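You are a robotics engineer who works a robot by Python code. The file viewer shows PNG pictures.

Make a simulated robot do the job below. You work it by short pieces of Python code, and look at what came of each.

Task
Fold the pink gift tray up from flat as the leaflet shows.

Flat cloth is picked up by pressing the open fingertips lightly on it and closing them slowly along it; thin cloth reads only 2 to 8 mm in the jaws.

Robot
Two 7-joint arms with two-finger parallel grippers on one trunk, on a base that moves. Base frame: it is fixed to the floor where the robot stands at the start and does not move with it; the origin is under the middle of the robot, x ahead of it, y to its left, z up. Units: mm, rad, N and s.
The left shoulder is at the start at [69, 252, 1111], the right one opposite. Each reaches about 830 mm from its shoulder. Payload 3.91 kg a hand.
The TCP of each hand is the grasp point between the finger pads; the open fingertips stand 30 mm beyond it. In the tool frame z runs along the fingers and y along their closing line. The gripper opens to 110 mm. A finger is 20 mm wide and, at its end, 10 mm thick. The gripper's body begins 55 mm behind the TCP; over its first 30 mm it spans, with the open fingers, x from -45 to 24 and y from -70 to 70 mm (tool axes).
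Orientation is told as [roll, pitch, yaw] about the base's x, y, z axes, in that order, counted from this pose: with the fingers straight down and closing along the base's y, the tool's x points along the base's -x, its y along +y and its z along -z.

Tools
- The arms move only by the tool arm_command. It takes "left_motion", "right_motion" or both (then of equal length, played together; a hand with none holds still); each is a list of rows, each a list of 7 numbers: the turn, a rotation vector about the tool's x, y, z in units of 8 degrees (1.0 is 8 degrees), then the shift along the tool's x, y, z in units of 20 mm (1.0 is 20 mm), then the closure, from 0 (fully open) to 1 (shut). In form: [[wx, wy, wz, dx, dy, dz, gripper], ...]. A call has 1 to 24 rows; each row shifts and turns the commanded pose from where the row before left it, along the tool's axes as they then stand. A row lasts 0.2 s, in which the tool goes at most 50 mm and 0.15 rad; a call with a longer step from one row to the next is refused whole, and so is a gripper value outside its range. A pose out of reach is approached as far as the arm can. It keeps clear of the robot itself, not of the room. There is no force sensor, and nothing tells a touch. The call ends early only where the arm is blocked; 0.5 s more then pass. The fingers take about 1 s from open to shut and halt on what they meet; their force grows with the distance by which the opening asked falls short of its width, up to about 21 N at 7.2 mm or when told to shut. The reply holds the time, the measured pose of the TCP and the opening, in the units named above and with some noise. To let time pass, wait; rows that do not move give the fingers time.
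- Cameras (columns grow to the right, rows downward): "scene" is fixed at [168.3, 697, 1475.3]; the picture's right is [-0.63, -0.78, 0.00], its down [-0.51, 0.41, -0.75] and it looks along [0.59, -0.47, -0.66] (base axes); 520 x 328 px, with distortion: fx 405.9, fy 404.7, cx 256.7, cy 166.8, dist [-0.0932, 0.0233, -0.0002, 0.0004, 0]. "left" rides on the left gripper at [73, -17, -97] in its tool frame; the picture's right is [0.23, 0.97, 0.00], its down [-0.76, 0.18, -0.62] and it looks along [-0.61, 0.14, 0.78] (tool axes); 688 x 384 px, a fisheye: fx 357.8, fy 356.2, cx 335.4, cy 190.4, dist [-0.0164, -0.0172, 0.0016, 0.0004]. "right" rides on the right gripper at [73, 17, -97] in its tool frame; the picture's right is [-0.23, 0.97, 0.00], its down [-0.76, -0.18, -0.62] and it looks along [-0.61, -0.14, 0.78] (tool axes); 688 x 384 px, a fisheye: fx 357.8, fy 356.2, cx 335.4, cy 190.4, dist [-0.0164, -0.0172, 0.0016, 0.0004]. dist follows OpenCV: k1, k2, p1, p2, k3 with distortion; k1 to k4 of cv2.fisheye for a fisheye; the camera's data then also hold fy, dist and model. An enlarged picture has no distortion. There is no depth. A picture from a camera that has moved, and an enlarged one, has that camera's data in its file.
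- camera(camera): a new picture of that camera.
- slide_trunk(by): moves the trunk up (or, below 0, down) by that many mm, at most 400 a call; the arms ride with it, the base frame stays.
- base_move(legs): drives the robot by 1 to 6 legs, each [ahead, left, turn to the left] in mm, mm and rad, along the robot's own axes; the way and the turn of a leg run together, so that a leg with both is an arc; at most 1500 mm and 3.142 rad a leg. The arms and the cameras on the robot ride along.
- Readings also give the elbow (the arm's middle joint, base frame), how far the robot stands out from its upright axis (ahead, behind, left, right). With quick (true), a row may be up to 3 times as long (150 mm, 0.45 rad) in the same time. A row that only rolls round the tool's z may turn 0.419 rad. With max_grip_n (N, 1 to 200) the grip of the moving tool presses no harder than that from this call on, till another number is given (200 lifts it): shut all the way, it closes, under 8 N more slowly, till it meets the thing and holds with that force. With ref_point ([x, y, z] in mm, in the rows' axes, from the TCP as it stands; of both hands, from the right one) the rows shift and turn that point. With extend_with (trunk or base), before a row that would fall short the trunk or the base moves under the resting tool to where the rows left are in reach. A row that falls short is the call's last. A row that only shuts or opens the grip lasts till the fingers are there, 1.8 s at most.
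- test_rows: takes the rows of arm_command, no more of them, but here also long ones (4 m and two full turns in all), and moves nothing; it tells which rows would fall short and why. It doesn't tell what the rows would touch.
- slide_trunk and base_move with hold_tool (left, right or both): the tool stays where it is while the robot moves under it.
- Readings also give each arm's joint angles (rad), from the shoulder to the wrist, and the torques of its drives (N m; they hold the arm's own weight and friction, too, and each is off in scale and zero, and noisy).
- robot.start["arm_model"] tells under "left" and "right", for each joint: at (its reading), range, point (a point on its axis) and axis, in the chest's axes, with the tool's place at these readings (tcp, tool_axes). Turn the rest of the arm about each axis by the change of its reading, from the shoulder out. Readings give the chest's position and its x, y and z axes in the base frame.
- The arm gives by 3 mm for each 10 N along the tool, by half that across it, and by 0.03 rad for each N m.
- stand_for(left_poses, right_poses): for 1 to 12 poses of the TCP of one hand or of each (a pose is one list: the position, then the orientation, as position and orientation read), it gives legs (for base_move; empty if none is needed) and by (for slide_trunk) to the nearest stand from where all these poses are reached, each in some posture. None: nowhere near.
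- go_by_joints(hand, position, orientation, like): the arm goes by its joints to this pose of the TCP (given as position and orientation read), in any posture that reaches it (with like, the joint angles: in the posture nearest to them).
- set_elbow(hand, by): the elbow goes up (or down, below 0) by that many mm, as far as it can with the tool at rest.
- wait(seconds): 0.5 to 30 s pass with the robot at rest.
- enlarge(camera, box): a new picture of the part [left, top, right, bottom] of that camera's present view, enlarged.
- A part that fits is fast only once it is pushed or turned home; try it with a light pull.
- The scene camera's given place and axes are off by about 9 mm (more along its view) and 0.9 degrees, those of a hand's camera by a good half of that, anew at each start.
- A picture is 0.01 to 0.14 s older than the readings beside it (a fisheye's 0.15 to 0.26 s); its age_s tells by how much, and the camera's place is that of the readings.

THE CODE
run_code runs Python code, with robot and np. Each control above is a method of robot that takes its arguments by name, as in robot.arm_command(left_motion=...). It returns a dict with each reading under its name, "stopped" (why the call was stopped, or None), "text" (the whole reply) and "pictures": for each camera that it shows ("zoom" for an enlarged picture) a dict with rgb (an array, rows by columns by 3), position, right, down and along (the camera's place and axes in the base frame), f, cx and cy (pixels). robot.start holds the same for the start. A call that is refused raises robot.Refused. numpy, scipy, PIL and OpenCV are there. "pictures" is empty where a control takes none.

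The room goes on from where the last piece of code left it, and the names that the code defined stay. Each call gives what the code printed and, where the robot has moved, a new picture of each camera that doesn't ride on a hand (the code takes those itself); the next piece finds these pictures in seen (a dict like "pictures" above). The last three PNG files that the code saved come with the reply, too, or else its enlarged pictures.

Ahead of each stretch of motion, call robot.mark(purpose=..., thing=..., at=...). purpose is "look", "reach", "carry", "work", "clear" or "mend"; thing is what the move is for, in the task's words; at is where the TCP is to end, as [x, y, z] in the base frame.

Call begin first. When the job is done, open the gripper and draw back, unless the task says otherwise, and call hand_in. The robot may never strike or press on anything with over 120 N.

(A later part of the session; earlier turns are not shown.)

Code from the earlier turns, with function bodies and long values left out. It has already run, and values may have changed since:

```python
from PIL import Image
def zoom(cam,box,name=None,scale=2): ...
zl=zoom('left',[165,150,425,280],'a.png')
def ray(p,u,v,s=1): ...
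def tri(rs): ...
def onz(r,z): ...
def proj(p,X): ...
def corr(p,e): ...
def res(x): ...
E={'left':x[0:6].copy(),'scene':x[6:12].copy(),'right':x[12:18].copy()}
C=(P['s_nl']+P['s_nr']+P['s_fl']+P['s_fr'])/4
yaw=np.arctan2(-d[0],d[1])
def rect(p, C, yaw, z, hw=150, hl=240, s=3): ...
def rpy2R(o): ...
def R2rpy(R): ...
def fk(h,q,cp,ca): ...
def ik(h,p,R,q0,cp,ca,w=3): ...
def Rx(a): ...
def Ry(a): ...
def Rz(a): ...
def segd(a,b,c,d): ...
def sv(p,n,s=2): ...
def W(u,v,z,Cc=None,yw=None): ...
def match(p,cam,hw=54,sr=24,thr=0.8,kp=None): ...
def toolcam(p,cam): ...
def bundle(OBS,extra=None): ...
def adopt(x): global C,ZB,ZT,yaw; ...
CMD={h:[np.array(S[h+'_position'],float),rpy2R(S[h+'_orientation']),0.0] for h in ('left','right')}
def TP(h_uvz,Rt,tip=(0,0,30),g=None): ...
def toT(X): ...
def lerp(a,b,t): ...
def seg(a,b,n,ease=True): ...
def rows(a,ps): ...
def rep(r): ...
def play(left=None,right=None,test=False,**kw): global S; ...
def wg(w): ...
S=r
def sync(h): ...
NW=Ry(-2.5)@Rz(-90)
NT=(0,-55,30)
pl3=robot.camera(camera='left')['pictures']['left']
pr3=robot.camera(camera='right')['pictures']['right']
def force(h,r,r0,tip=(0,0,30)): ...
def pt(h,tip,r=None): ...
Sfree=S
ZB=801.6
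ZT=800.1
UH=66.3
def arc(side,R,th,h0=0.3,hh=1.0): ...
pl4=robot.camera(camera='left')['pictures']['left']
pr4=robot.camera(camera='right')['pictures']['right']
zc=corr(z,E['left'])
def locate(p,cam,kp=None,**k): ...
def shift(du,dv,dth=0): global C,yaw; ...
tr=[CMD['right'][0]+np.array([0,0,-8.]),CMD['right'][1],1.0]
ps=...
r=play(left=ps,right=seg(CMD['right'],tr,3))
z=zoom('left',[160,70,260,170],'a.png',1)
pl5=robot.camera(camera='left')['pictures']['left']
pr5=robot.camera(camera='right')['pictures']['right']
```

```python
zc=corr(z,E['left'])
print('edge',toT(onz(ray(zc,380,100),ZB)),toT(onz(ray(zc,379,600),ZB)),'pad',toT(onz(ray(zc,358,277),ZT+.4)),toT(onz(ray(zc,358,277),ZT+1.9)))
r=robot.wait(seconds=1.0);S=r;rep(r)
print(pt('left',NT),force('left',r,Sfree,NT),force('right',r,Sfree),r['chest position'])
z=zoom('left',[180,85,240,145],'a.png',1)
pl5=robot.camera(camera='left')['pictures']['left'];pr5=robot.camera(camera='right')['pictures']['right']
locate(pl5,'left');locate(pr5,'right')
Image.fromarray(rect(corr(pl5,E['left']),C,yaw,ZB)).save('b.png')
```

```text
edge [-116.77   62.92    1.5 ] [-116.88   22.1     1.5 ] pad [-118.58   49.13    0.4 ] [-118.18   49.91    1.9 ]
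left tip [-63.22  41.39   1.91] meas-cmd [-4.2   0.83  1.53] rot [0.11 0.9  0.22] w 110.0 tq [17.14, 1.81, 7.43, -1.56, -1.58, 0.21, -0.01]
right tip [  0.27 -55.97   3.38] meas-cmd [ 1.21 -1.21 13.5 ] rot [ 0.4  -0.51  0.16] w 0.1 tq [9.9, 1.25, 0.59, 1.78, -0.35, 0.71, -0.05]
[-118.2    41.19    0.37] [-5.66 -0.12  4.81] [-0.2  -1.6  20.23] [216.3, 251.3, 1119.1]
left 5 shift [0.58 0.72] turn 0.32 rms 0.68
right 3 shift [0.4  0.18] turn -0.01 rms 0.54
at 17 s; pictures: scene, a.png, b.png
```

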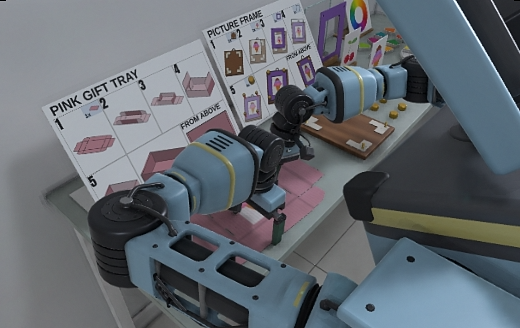

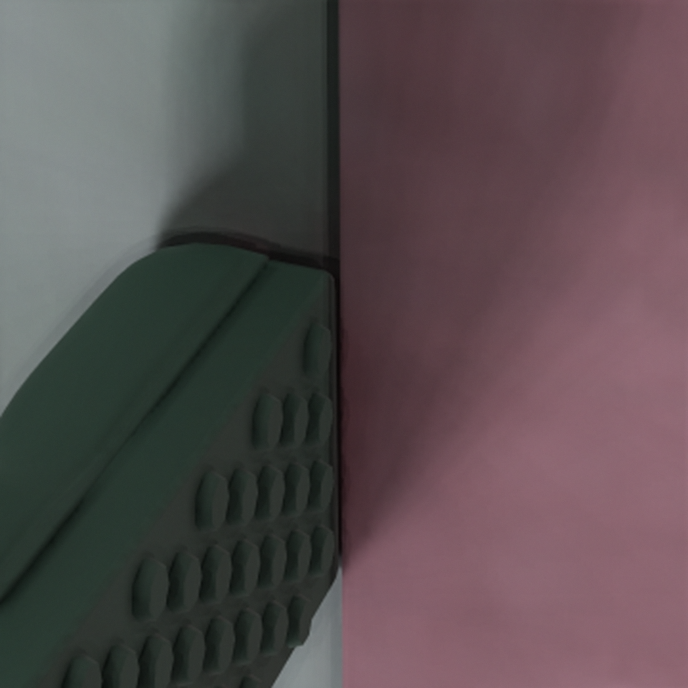

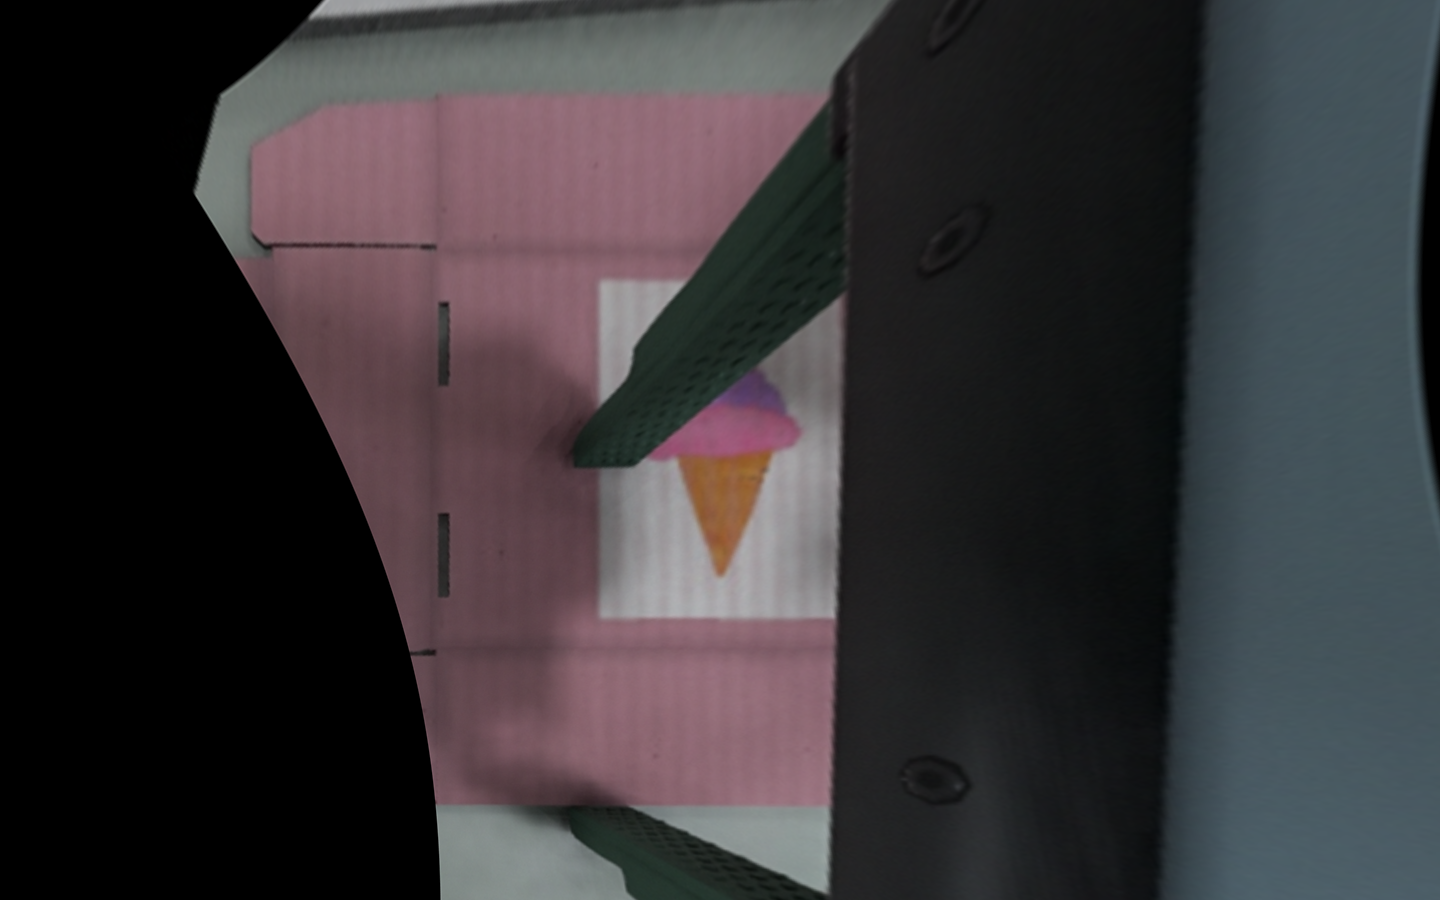

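```python
shift(-0.6,0,0.1)
ps=[TP((-110.8,40.5,-2),NW,NT,0.0)]
for th in (0,3,7,12,18,25,32,39,45,50,50):
    u,h=arc(-1,44.3,th);ps.append(TP((u,40.5,h),NW,NT,0.0))
robot.mark(purpose='work',thing='near long wall of the pink gift tray',at=list(ps[-1][0]))
r=play(left=ps)
print(pt('left',NT),force('left',r,Sfree,NT),force('right',r,Sfree))
def pics(s=2):
    global PL,PR
    PL=robot.camera(camera='left')['pictures']['left'];PR=robot.camera(camera='right')['pictures']['right']
    sv(PL,'l.png',s);sv(PR,'r.png',s)
z=zoom('left',[160,70,260,170],'a.png',1);pics()
```

```text
left tip [-39.83  39.76  36.93] meas-cmd [ 0.53 -0.74  0.04] rot [-0.   -0.02 -0.06] w 110.0 tq [17.3, 0.06, 8.62, 0.28, -0.15, 0.06, -0.07]
right tip [  1.5  -55.99   3.26] meas-cmd [ 1.91 -1.18 13.4 ] rot [ 0.28 -0.51  0.04] w 0.1 tq [10.28, 0.38, 0.8, 1.92, -0.23, 0.61, -0.01]
[-94.77  39.81  34.51] [-0.28 -0.07 -0.86] [ 0.05 -2.2  19.7 ]
at 20 s; pictures: scene, a.png, l.png, r.png
```

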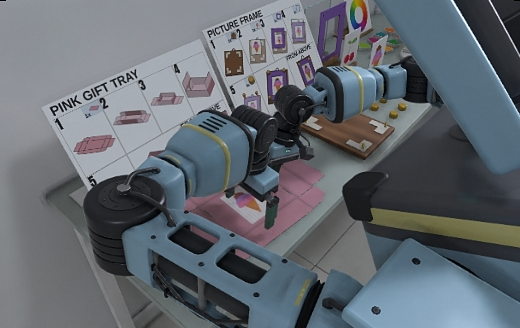

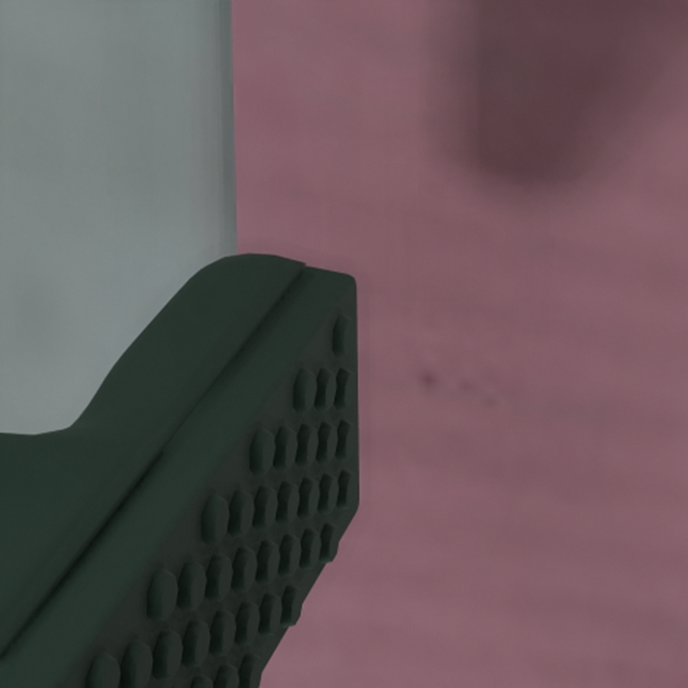

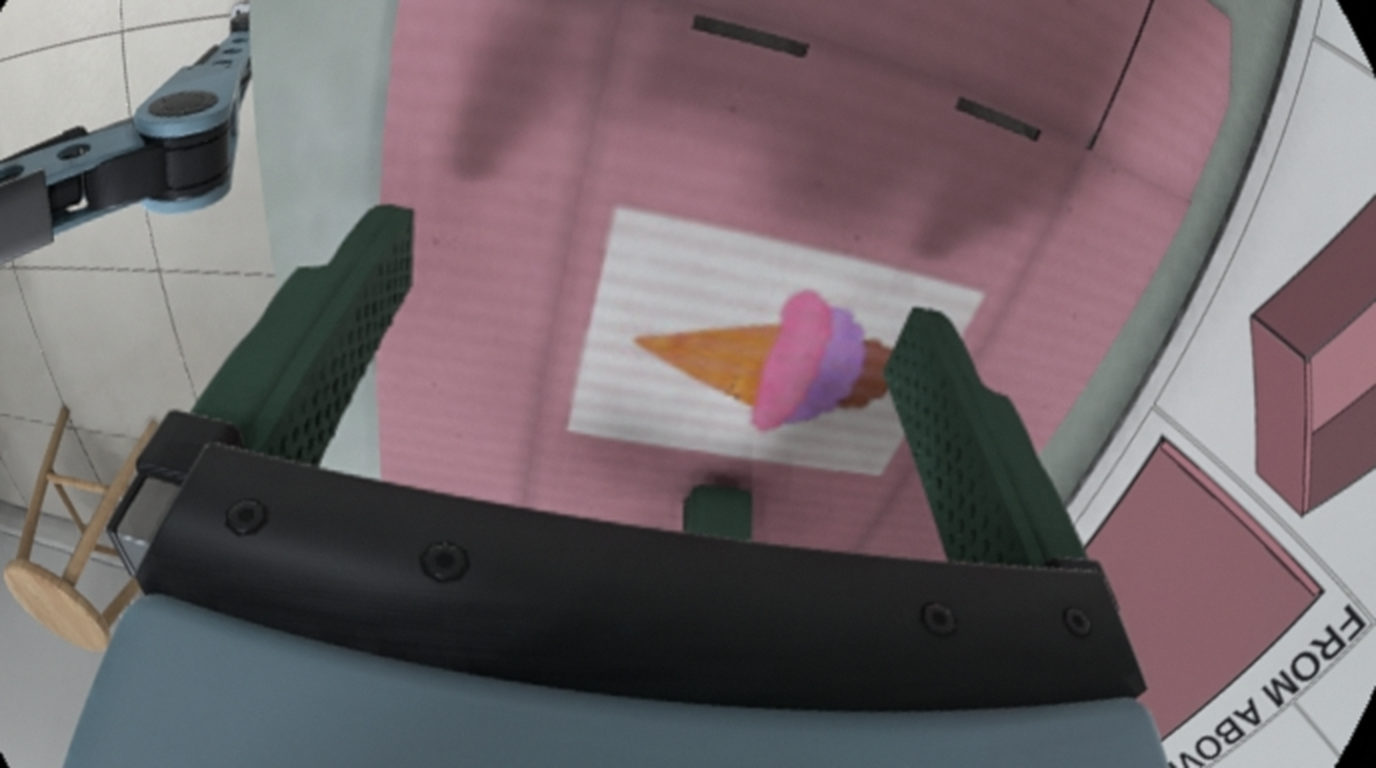

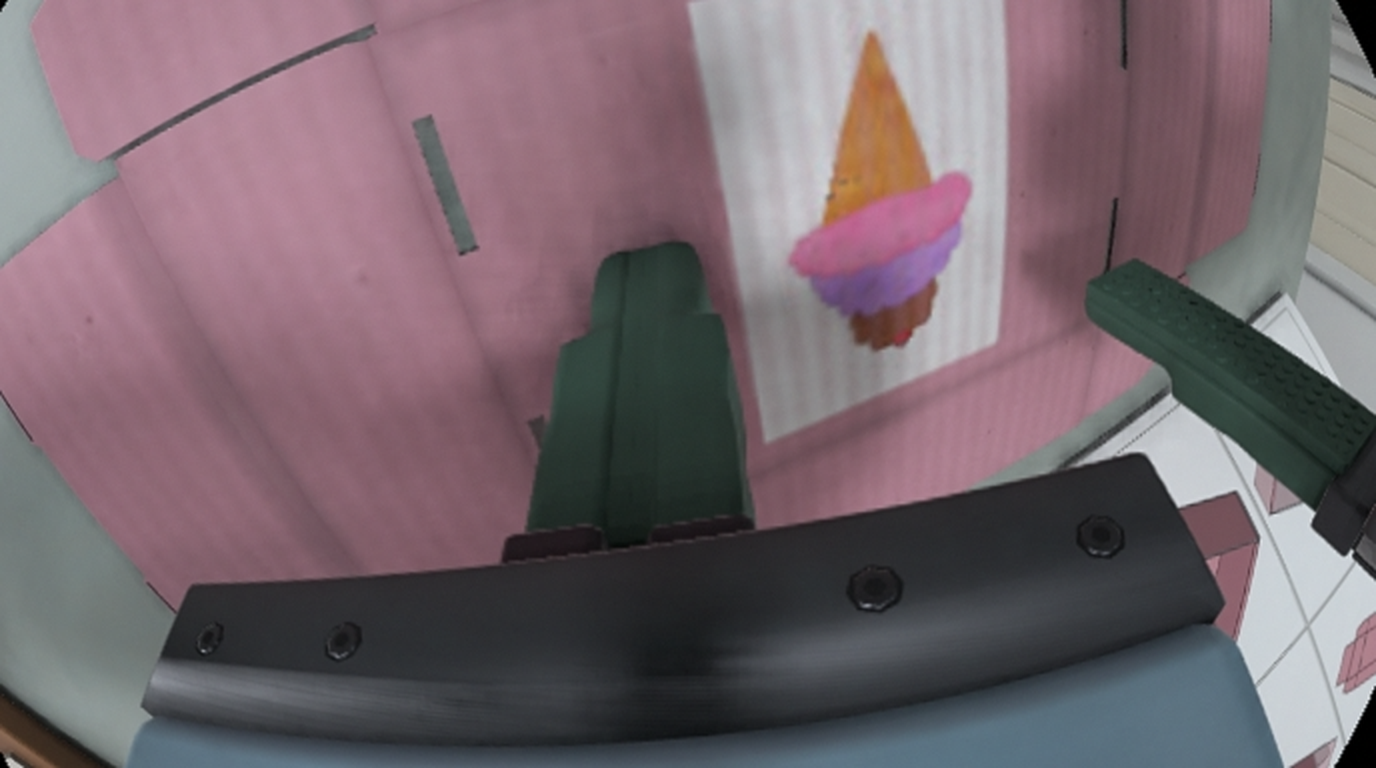

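```python
locate(PL,'left');locate(PR,'right')
zc=corr(z,E['left'])
print('edge',toT(onz(ray(zc,232,10),ZB)),toT(onz(ray(zc,238,245),ZB)))
Image.fromarray(rect(corr(PL,E['left']),C,yaw,ZB)).save('b.png')
zs2=zoom('scene',[215,150,335,260],'a.png',2)
```

```text
left 6 shift [0.84 1.42] turn -2.15 rms 0.98
right 3 shift [2.64 0.29] turn -1.38 rms 0.12
edge [-114.11   55.27    1.5 ] [-114.6    34.81    1.5 ]
at 20 s; pictures: b.png, a.png
```

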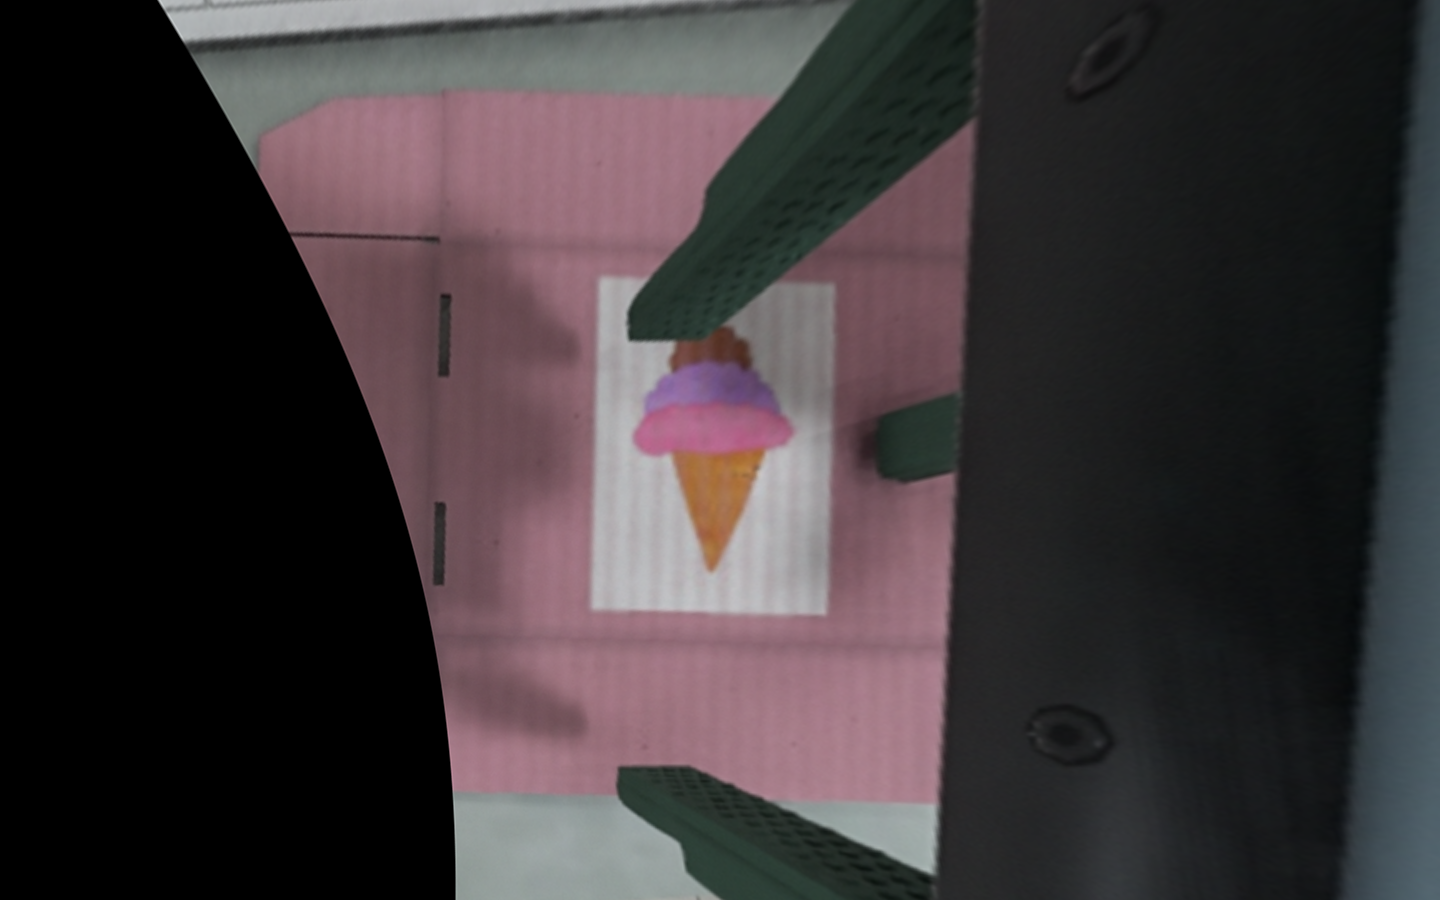

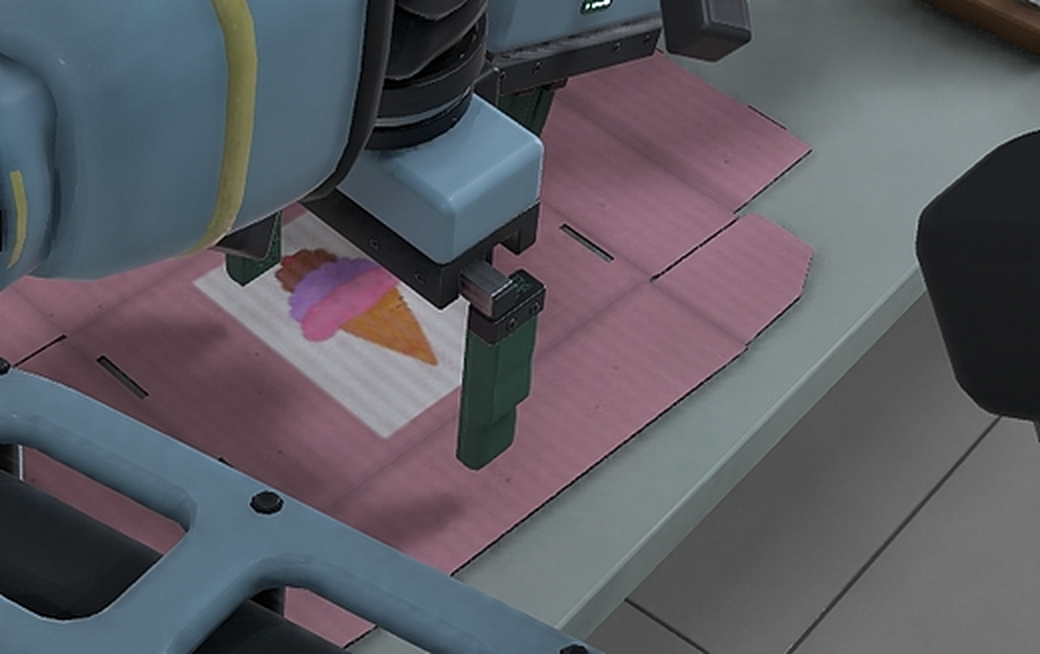

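```python
shift(2.0,0.8,-1.5)
locate(PL,'left');locate(PR,'right')
zlc=corr(zl,E['left']);PLc=corr(PL,E['left'])
ed=[onz(ray(zlc,243,342,2),ZT),onz(ray(zlc,800,361,2),ZT),onz(ray(zlc,1370,381,2),ZT),onz(ray(PLc,252,40,2),ZT),onz(ray(PLc,271,260,2),ZT)]
zsc=corr(zs2,E['scene'])
ed+=[onz(ray(zsc,495,650,2),ZT),onz(ray(zsc,917,265,2),ZT)]
for e in ed: print(e,toT(e))
ed=np.array(ed);k=np.polyfit(ed[:,1],ed[:,0],1);print(k,np.degrees(np.arctan(-k[0])),ed[:,0]-np.polyval(k,ed[:,1]))
print(C,np.degrees(yaw),S['robot x, y, heading'])
```

```text
left 6 shift [-1.21  0.66] turn -0.74 rms 1.03
right 3 shift [ 0.7 -0.5] turn -0.1 rms 0.09
[558.7  167.95 800.1 ] [-139.7 -121.5    0. ]
[530.65 319.28 800.1 ] [-156.85   31.44    0.  ]
[501.63 476.86 800.1 ] [-174.51  190.69    0.  ]
[526.65 359.86 800.1 ] [-157.93   72.21    0.  ]
[537.06 295.1  800.1 ] [-152.19    6.86    0.  ]
[533.66 363.43 800.1 ] [-150.69   75.26    0.  ]
[568.64 110.02 800.1 ] [-133.93 -180.      0.  ]
[ -0.17 588.53] 9.834054244544431 [-0.72 -2.53 -4.24  0.5  -0.32  8.13 -0.82]
[689.34 299.14] 4.103227523119138 [166.1, 245.1, 0.112]
at 20 s; pictures: none, as the robot has not moved
```

```python
tr=[CMD['right'][0]+np.array([0,0,7.]),CMD['right'][1],1.0]
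robot.mark(purpose='carry',thing='pink gift tray blank, to overhang the table edge',at=[593,215,831])
r=play(right=[tr]);b0=np.array(r['robot x, y, heading'])
r=robot.base_move(legs=[[-111,-57.5,0.104]]);S=r;print(r['text'])
b1=np.array(r['robot x, y, heading'])
Rb=Rz(np.degrees(b1[2]-b0[2]))
def ride(p): return Rb@(p-np.r_[b0[:2],0])+np.r_[b1[:2],0]
for h in CMD: CMD[h]=[ride(CMD[h][0]),Rb@CMD[h][1],CMD[h][2]]
C=ride(np.r_[C,0])[:2];yaw+=b1[2]-b0[2]
r=robot.wait(seconds=0.5);S=r
rep(r);pics();locate(PL,'left');locate(PR,'right')
```

```text
left tip [-43.3   38.38  36.23] meas-cmd [ 0.08 -0.19 -0.66] rot [ 0.   -0.02 -0.06] w 110.0 tq [17.88, 0.67, 8.59, 0.12, -0.05, -0.04, -0.04]
right tip [  0.6  -57.24   4.74] meas-cmd [ 1.81 -1.52  7.9 ] rot [0.17 0.01 0.1 ] w 0.1 tq [15.14, 1.53, 4.66, 2.11, 0.02, 0.52, -0.06]
time_s: 22.4
left_position: [530.0, 308.6, 866.5]
left_orientation: [0.043, -0.002, -1.366]
left_grip_width: 110.0
left_joint angles: [2.066, 0.326, -1.712, 1.726, 1.492, -1.421, -0.175]
left_joint torques: [17.32, 0.61, 8.64, 0.55, -0.05, -0.04, -0.06]
left_elbow: [381.8, 580.5, 1098.9]
right_position: [592.8, 210.8, 832.4]
right_orientation: [0.35, -0.003, 0.209]
right_grip_width: 0.1
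right_joint angles: [1.84, 0.548, -1.536, 1.656, -1.62, 1.185, -2.061]
right_joint torques: [14.51, 0.48, 4.75, 1.81, -0.28, 0.08, -0.04]
right_elbow: [504.6, -141.8, 1039.4]
trunk travel left (down, up): [-373.0, 141.0]
robot x, y, heading: [66.9, 171.0, 0.217]
stands out: [572.0, 301.0, 392.0, 466.0]
chest position: [116.1, 181.9, 1117.9]
chest axes: [[0.854, 0.1866, -0.4857], [-0.2134, 0.977, 0.0001], [0.4746, 0.1035, 0.8741]]
left tip [-44.11  37.65  36.03] meas-cmd [-0.7  -0.87 -0.86] rot [-0.12  0.03  0.11] w 110.0 tq [18.02, -0.18, 8.6, 0.0, -0.08, 0.03, 0.0]
right tip [ -1.27 -58.76   3.61] meas-cmd [ 0.05 -2.95  6.8 ] rot [-0.01  0.17  0.21] w 0.1 tq [18.12, 0.42, 7.91, 3.62, 0.21, 0.03, 0.03]
Traceback (most recent call last):
  File "code28", line 12, in <module>
    rep(r);pics();locate(PL,'left');locate(PR,'right')
                  ~~~~~~^^^^^^^^^^^
  File "code22", line 6, in locate
    A=np.array([a for a,b in m])*[.9897,.9966];B=np.array([toT(onz(ray(pc,*b),ZB))[:2] for a,b in m])
      ~~~~~~~~~~~~~~~~~~~~~~~~~~^~~~~~~~~~~~~~
ValueError: operands could not be broadcast together with shapes (0,) (2,)
at 23 s; pictures: scene, l.png, r.png
```

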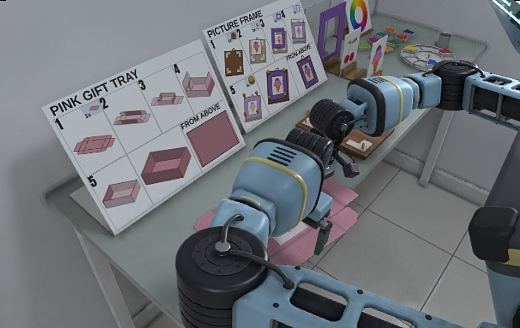

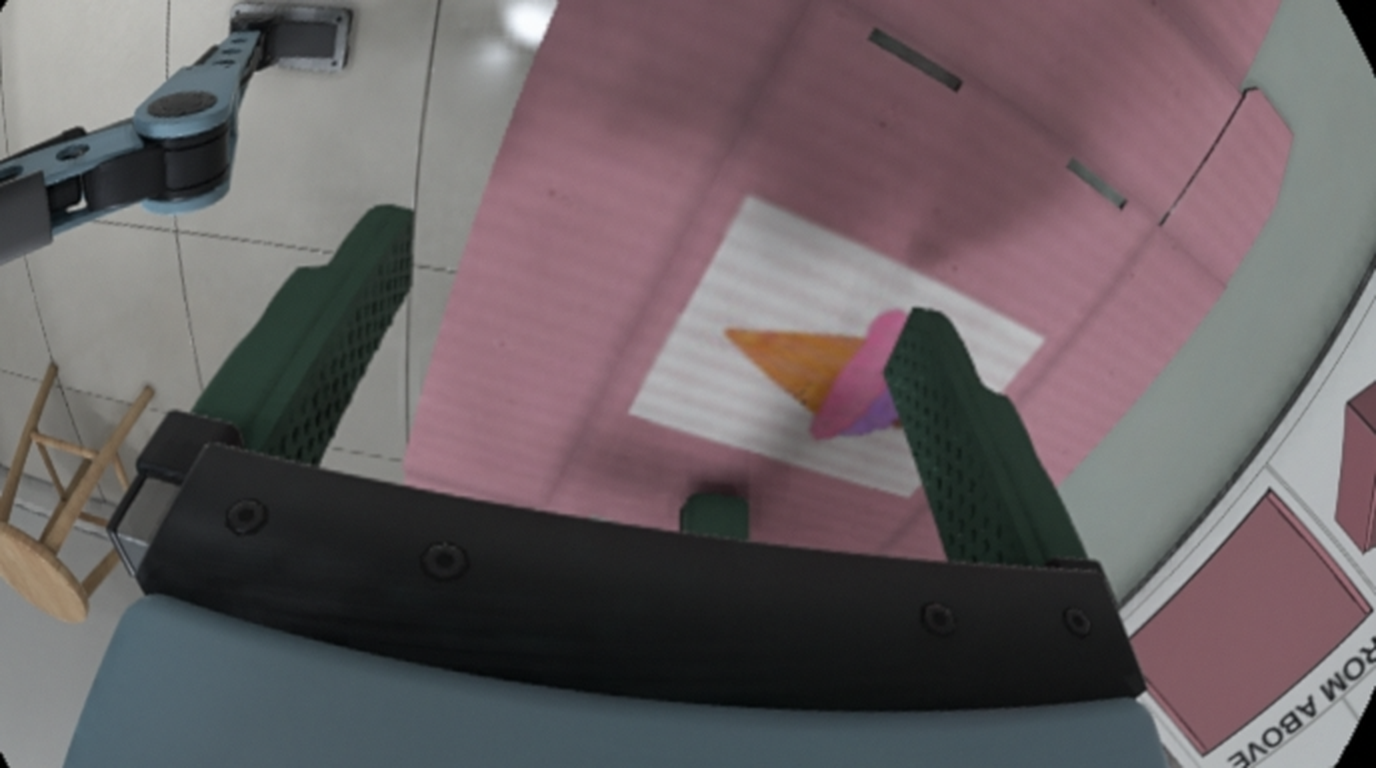

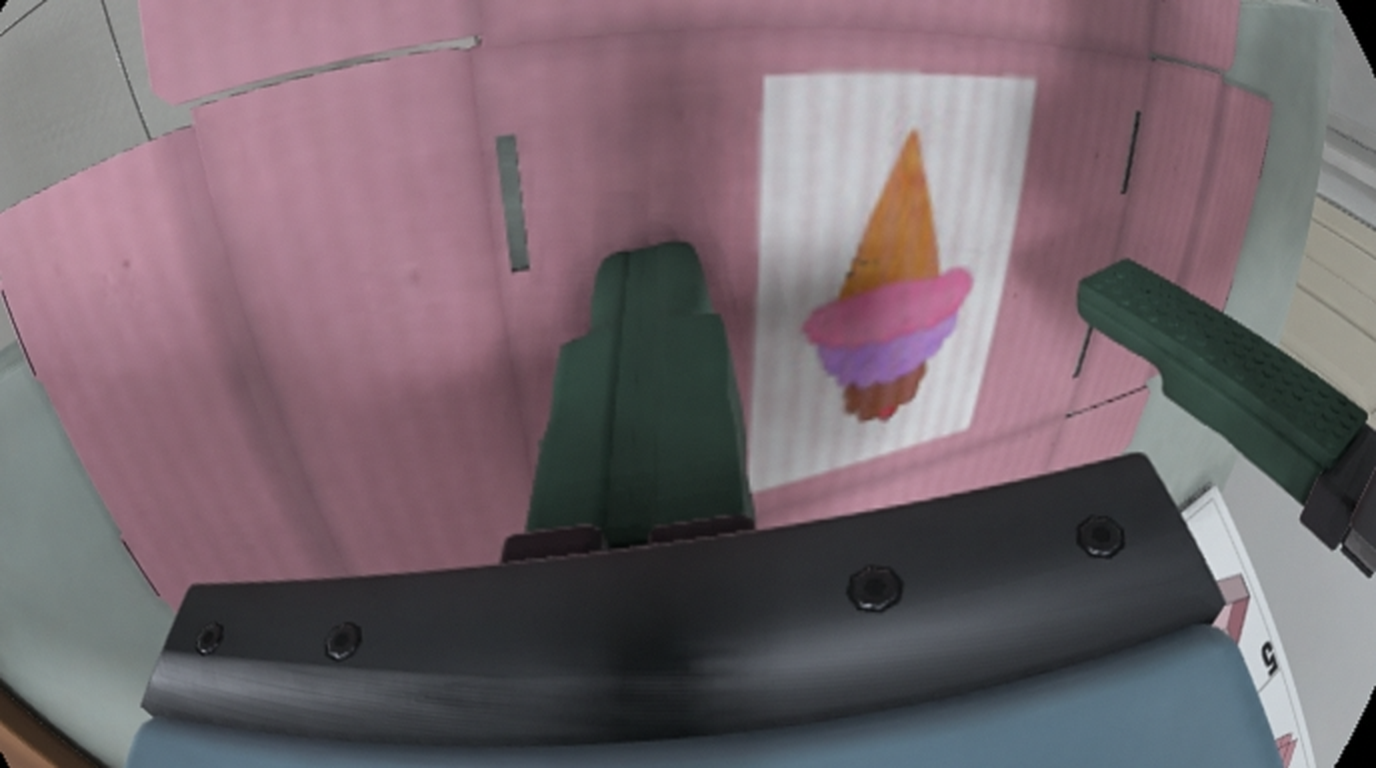

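```python
STK={'nl':(-55.9,39.7),'nr':(-55.9,-39.7),'fl':(55.9,39.7),'fr':(55.9,-39.7)}
def fit2(A,B):
    A=np.array(A,float);B=np.array(B,float);a0,b0=A.mean(0),B.mean(0);H=(A-a0).T@(B-b0);th=np.arctan2(H[0,1]-H[1,0],H[0,0]+H[1,1])
    R2=np.array([[np.cos(th),-np.sin(th)],[np.sin(th),np.cos(th)]]);t=b0-R2@a0
    return t,np.degrees(th),np.sqrt(((A@R2.T+t-B)**2).mean())
def byst(p,cam,d,s=2):
    pc=corr(p,E[cam]);res=fit2([STK[k] if k in STK else k for k in d],[toT(onz(ray(pc,*uv,s),ZB))[:2] for uv in d.values()]);print(cam,res);return res
a=byst(PR,'right',{'nr':(765,75),'nl':(1036,78),'fl':(969,428),'fr':(752,492)})
b=byst(PL,'left',{'nl':(748,196),'fl':(1044,340),'fr':(909,496),'nr':(629,412)})
t=(a[0]+b[0])/2;shift(t[0],t[1],(a[1]+b[1])/2);print(C,np.degrees(yaw))
PRc=corr(PR,E['right'])
for uv in [(15,345),(1255,2),(1325,8)]: print(onz(ray(PRc,*uv,2),ZT),toT(onz(ray(PRc,*uv,2),ZT)))
for y in (80,280,480): print(toT([537-0.18*(y-295),y,ZT]))
sync('right');sync('left');rep(S);print(force('right',S,Sfree))
```

```text
right (array([23.89,  1.4 ]), np.float64(-10.218334424499503), np.float64(0.4492746832061669))
left (array([23.22,  1.51]), np.float64(-10.337756432495672), np.float64(0.6092251521409013))
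[604.54 285.06] -0.15876105650480757
[571.    77.42 800.1 ] [ -32.97 -207.73    0.  ]
[506.12 459.46 800.1 ] [-98.91 174.13   0.  ]
[489.9  553.95 800.1 ] [-115.38  268.58    0.  ]
[ -28.27 -205.14    0.  ]
[-64.83  -5.24   0.  ]
[-101.38  194.66    0.  ]
left tip [-73.03  23.54  36.03] meas-cmd [0. 0. 0.] rot [0. 0. 0.] w 110.0 tq [18.02, -0.18, 8.6, 0.0, -0.08, 0.03, 0.0]
right tip [-13.68 -63.68   3.61] meas-cmd [0. 0. 0.] rot [0. 0. 0.] w 0.1 tq [18.12, 0.42, 7.91, 3.62, 0.21, 0.03, 0.03]
[0.81 1.14 0.8 ]
at 23 s; pictures: none, as the robot has not moved
```

```python
tr=[CMD['right'][0]+np.array([0,0,-10.]),CMD['right'][1],1.0]
def LW(phi): return Ry(-phi)@Rz(-90)
V0=38
p1=TP((-130,V0,14),LW(24),NT,0.0)
ps=seg(CMD['left'],p1,3,False)+[TP((-123,V0,-3),LW(30),NT,0.0),TP((-113,V0,-14),LW(30),NT,0.0)]
for th in (0,8,18,30,42,54,66,78,90):
    u,h=arc(-1,51.3,th,0,0.75);ps.append(TP((u,V0,h),LW(30*(1-th/90)),(0,-55,14),0.0))
for th in (100,108,113,113):
    u,h=arc(-1,36,th,0,0.75);ps.append(TP((u,V0,h),LW(0),NT,0.0))
play(left=ps,right=seg(CMD['right'],tr,3),test=True)
robot.mark(purpose='work',thing='near long wall of the pink gift tray',at=list(ps[-1][0]))
r=play(left=ps,right=seg(CMD['right'],tr,3))
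print(pt('left',NT),force('left',r,Sfree,NT),force('right',r,Sfree));pics()
```

```text
every row is in reach
left tip [ 0.22 38.   36.  ] meas-cmd [-1.62 -0.06  1.82] rot [ 0.11  0.46 -0.08] w 110.0 tq [20.31, 1.14, 8.06, -0.82, -0.76, 0.29, -0.05]
right tip [-13.47 -64.23   3.58] meas-cmd [ 0.  -0.8  9.9] rot [ 0.5  -0.42 -0.06] w 0.1 tq [11.06, 1.73, 1.86, 1.53, -0.34, 0.69, -0.1]
[-54.78  38.08  36.44] [-3.59 -1.1  -2.32] [-0.15 -0.53 17.01]
at 27 s; pictures: scene, l.png, r.png
```

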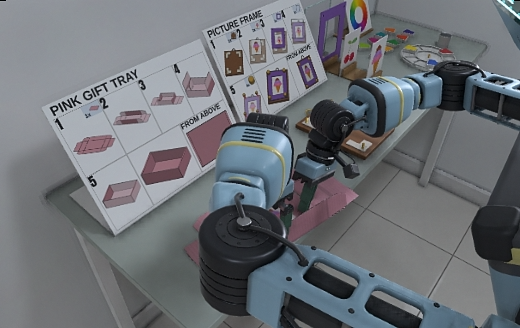

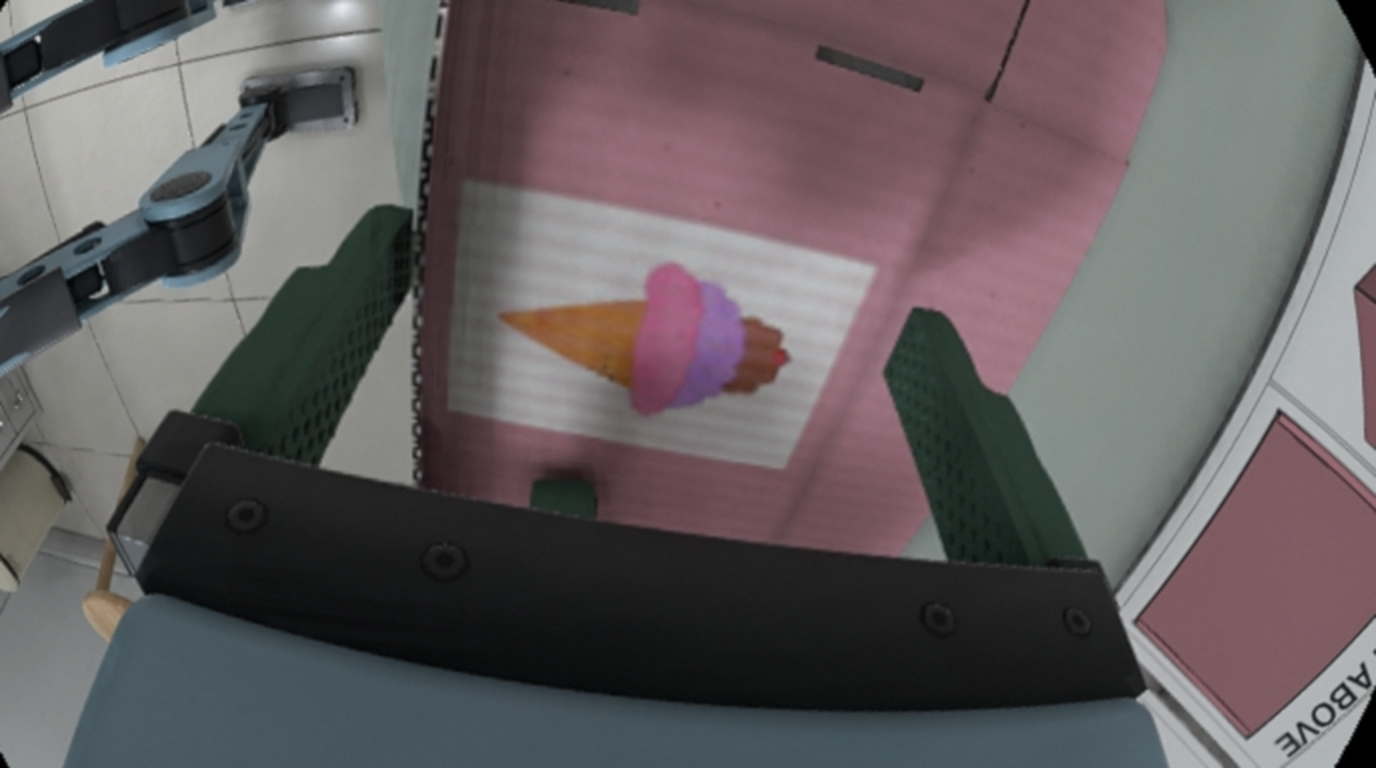

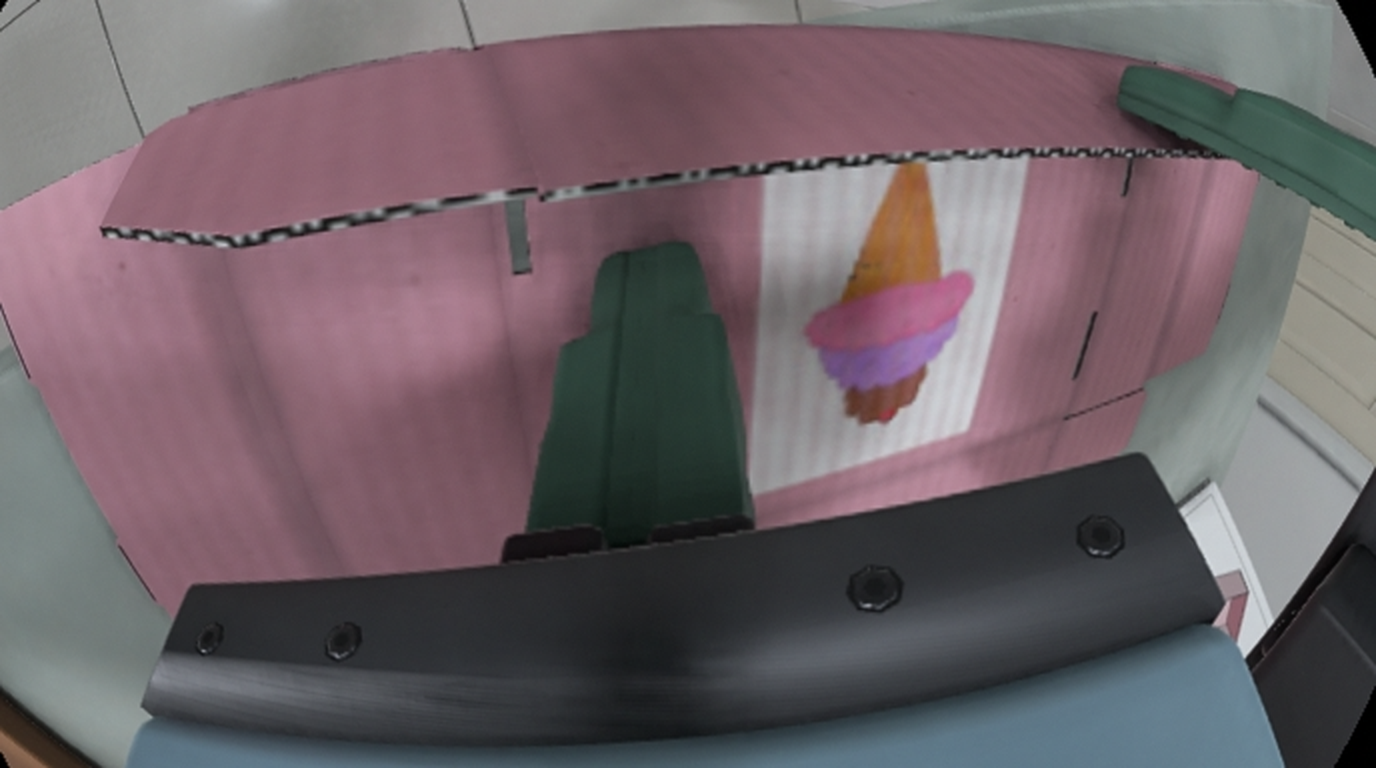

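```python
def wallang(p,cam,uv,side,s=2,R=51.3):
    o,d=ray(corr(p,E[cam]),*uv,s);o=toT(o);d=Rz(-np.degrees(yaw))@d
    a=np.array([o[0]-side*UH,o[2]-0.75]);b=d[[0,2]]
    A,B,Cq=b@b,2*a@b,a@a-R*R;D=B*B-4*A*Cq
    if D<0: return None
    t=(-B-np.sqrt(D))/(2*A);X=o+t*d
    return round(float(np.degrees(np.arctan2(X[2]-.75,side*(X[0]-side*UH)))),1),X
print(wallang(PR,'right',(600,188),-1),wallang(PR,'right',(900,158),-1),wallang(PL,'left',(420,260),-1))
tl=TP((-67,V0,30),LW(0),g=wg(56))
robot.mark(purpose='reach',thing='near long wall of the pink gift tray',at=list(tl[0]))
r=play(left=seg(CMD['left'],tl,5)+[tl]);pics()
```

```text
(105.2, array([-52.85, -86.66,  50.26])) (106.1, array([-52.11, -43.38,  50.05])) (108.2, array([-50.26,  43.37,  49.48]))
left tip [-67.88  38.64  29.8 ] meas-cmd [-0.85  0.55 -0.2 ] rot [0.17 0.06 0.09] w 56.4 tq [17.63, -0.26, 8.35, -0.35, -0.04, -0.02, -0.04]
right tip [-13.45 -64.29   3.56] meas-cmd [ 0.  -0.8  9.9] rot [ 0.39 -0.44 -0.06] w 0.1 tq [11.71, 1.72, 1.72, 1.56, -0.44, 0.62, -0.09]
at 28 s; pictures: scene, l.png, r.png
```

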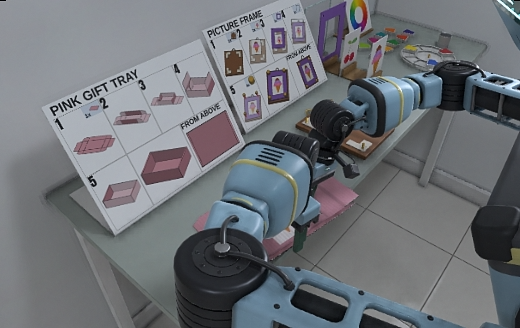

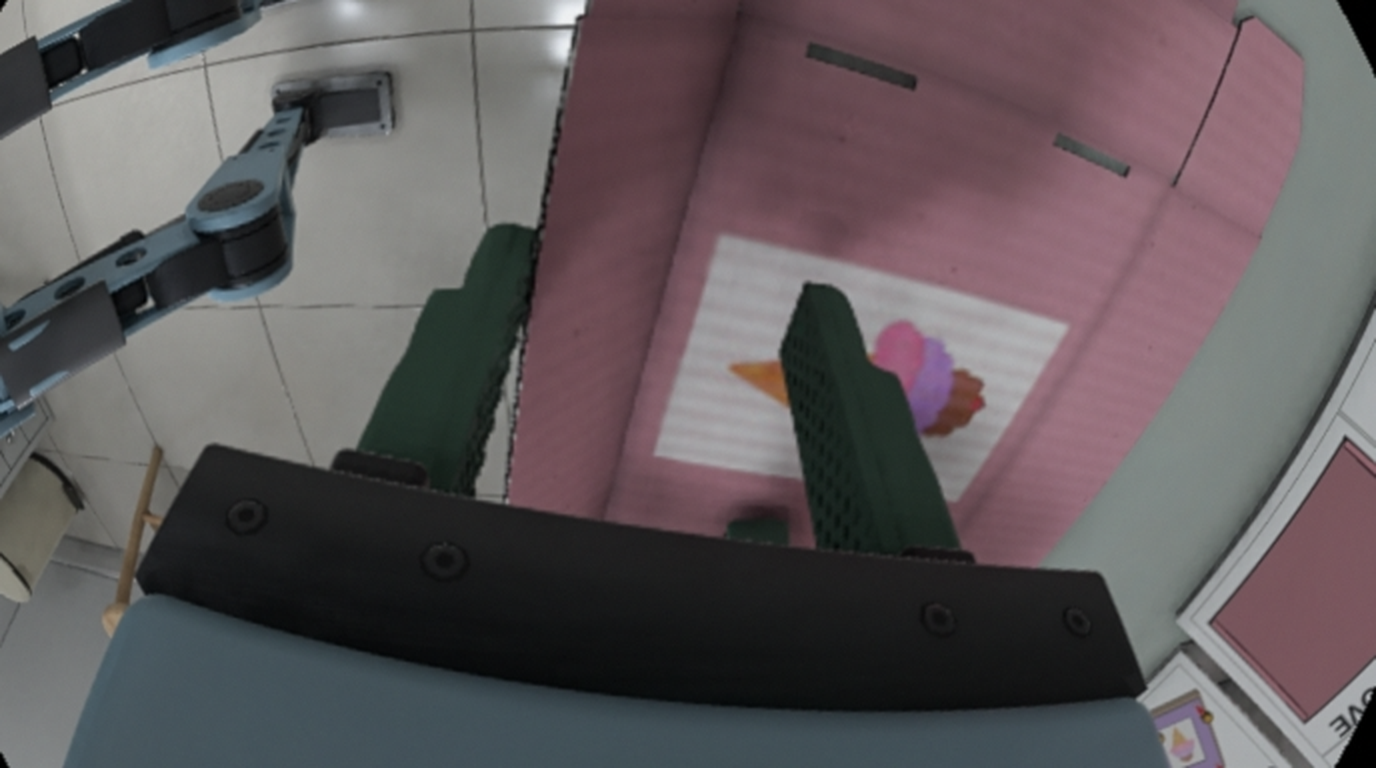

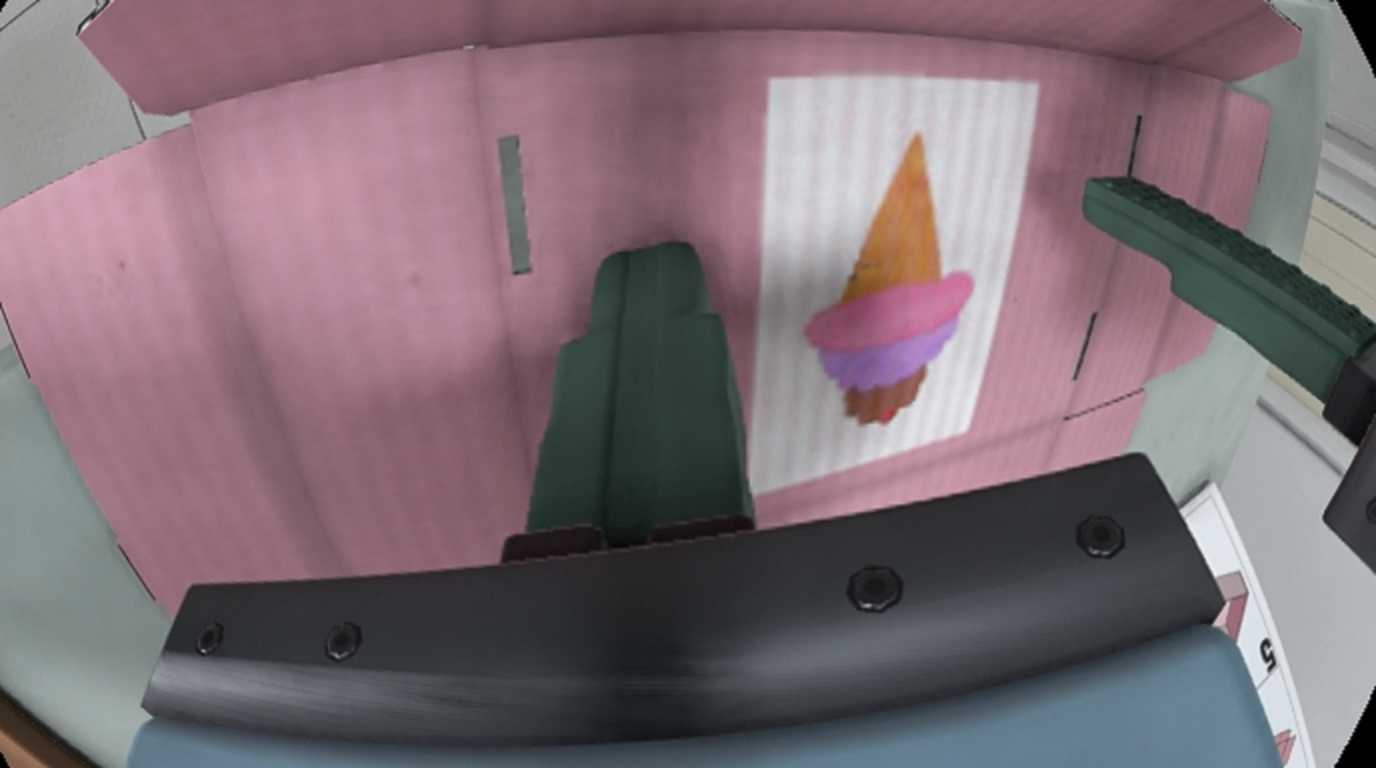

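```python
byst(PR,'right',{'nr':(769,78),'nl':(1039,82),'fl':(970,430),'fr':(755,494)})
byst(PL,'left',{'nl':(720,235),'fl':(1068,324),'nr':(655,455)})
print(wallang(PL,'left',(560,120),-1),wallang(PL,'left',(516,420),-1),pt('left',(0,-28.2,30)))
z=zoom('left',[215,70,315,170],'a.png',1)
```

```text
right (array([1.55, 0.84]), np.float64(-0.1267138077860898), np.float64(0.5639975504997518))
left (array([ 1.24, -1.13]), np.float64(-0.2616857936713123), np.float64(0.314411460816758))
(56.5, array([-94.63,  74.72,  43.52])) (55.6, array([-95.25,   3.17,  43.1 ])) [-96.08  38.6   29.83]
at 28 s; pictures: a.png
```

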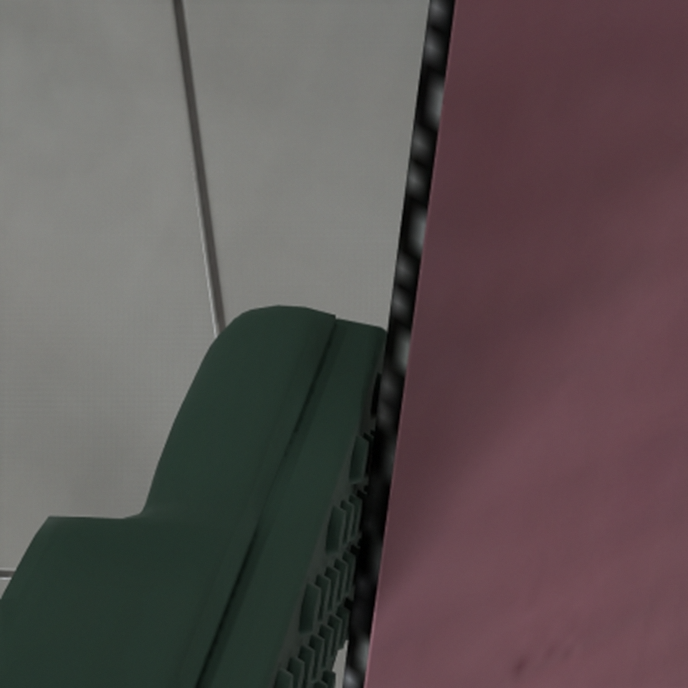

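```python
shift(1.3,0,-0.2)
HR=Rz(4)@Rx(20)
a=TP((-13,-64,7),Rz(10)@Rx(20),g=1.0);b=TP((8,-63,8),HR,g=1.0);c=TP((10,-63,-6.5),HR,g=1.0)
rp=[lerp(CMD['right'],a,0.6),a,b,lerp(b,c,0.6),c]
g56=wg(56);T56=(0,-28,30);V0=42
lp=[CMD['left']]*4+[TP((-90,V0,33),LW(0),T56,g56),TP((-79,V0,36),LW(0),T56,g56)]
for th in (90,106,122,136,147,155,155,155):
    u,h=arc(-1,38,th,0,0.75);lp.append(TP((u,V0,h),LW(0),T56,g56))
robot.mark(purpose='work',thing='near long wall of the pink gift tray',at=list(lp[-1][0]))
r=play(left=lp,right=rp)
print(pt('left',T56),force('left',r,Sfree,T56),force('right',r,Sfree));pics()
PR150,PL150=PR,PL;sv(PR,'a.png')
lp=[]
for th in (140,120,100):
    u,h=arc(-1,38,th,0,0.75);lp.append(TP((u,V0,h),LW(0),T56,g56))
lp+=[TP((-86,V0,32),LW(0),T56,g56),TP((-95,V0,24),LW(0),T56,g56),TP((-95,V0,24),LW(0),T56,g56)]
r=play(left=lp);pics()
```

```text
left tip [-5.8  40.91 21.3 ] meas-cmd [-1.32 -1.09  3.81] rot [-0.    0.57  0.06] w 57.1 tq [16.87, 0.99, 6.06, -1.93, -1.05, 0.56, -0.02]
right tip [  9.57 -64.2    3.5 ] meas-cmd [-0.49 -1.46  9.91] rot [ 0.52 -0.14  0.03] w 0.1 tq [12.78, 1.5, 2.83, 1.07, -0.66, 0.34, -0.06]
[-33.79  40.88  21.58] [-4.29 -1.12  5.14] [-2.72 -1.18 15.24]
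left tip [-65.97  41.99  24.4 ] meas-cmd [ 1.   -0.07  0.4 ] rot [ 0.11 -0.06  0.23] w 56.6 tq [17.74, 0.18, 8.26, -0.2, 0.02, -0.08, -0.04]
right tip [  9.72 -64.1    3.5 ] meas-cmd [-0.29 -1.35  9.91] rot [ 0.51 -0.02  0.03] w 0.1 tq [13.45, 1.52, 2.66, 0.78, -0.9, 0.15, -0.11]
at 34 s; pictures: scene, a.png, l.png, r.png
```

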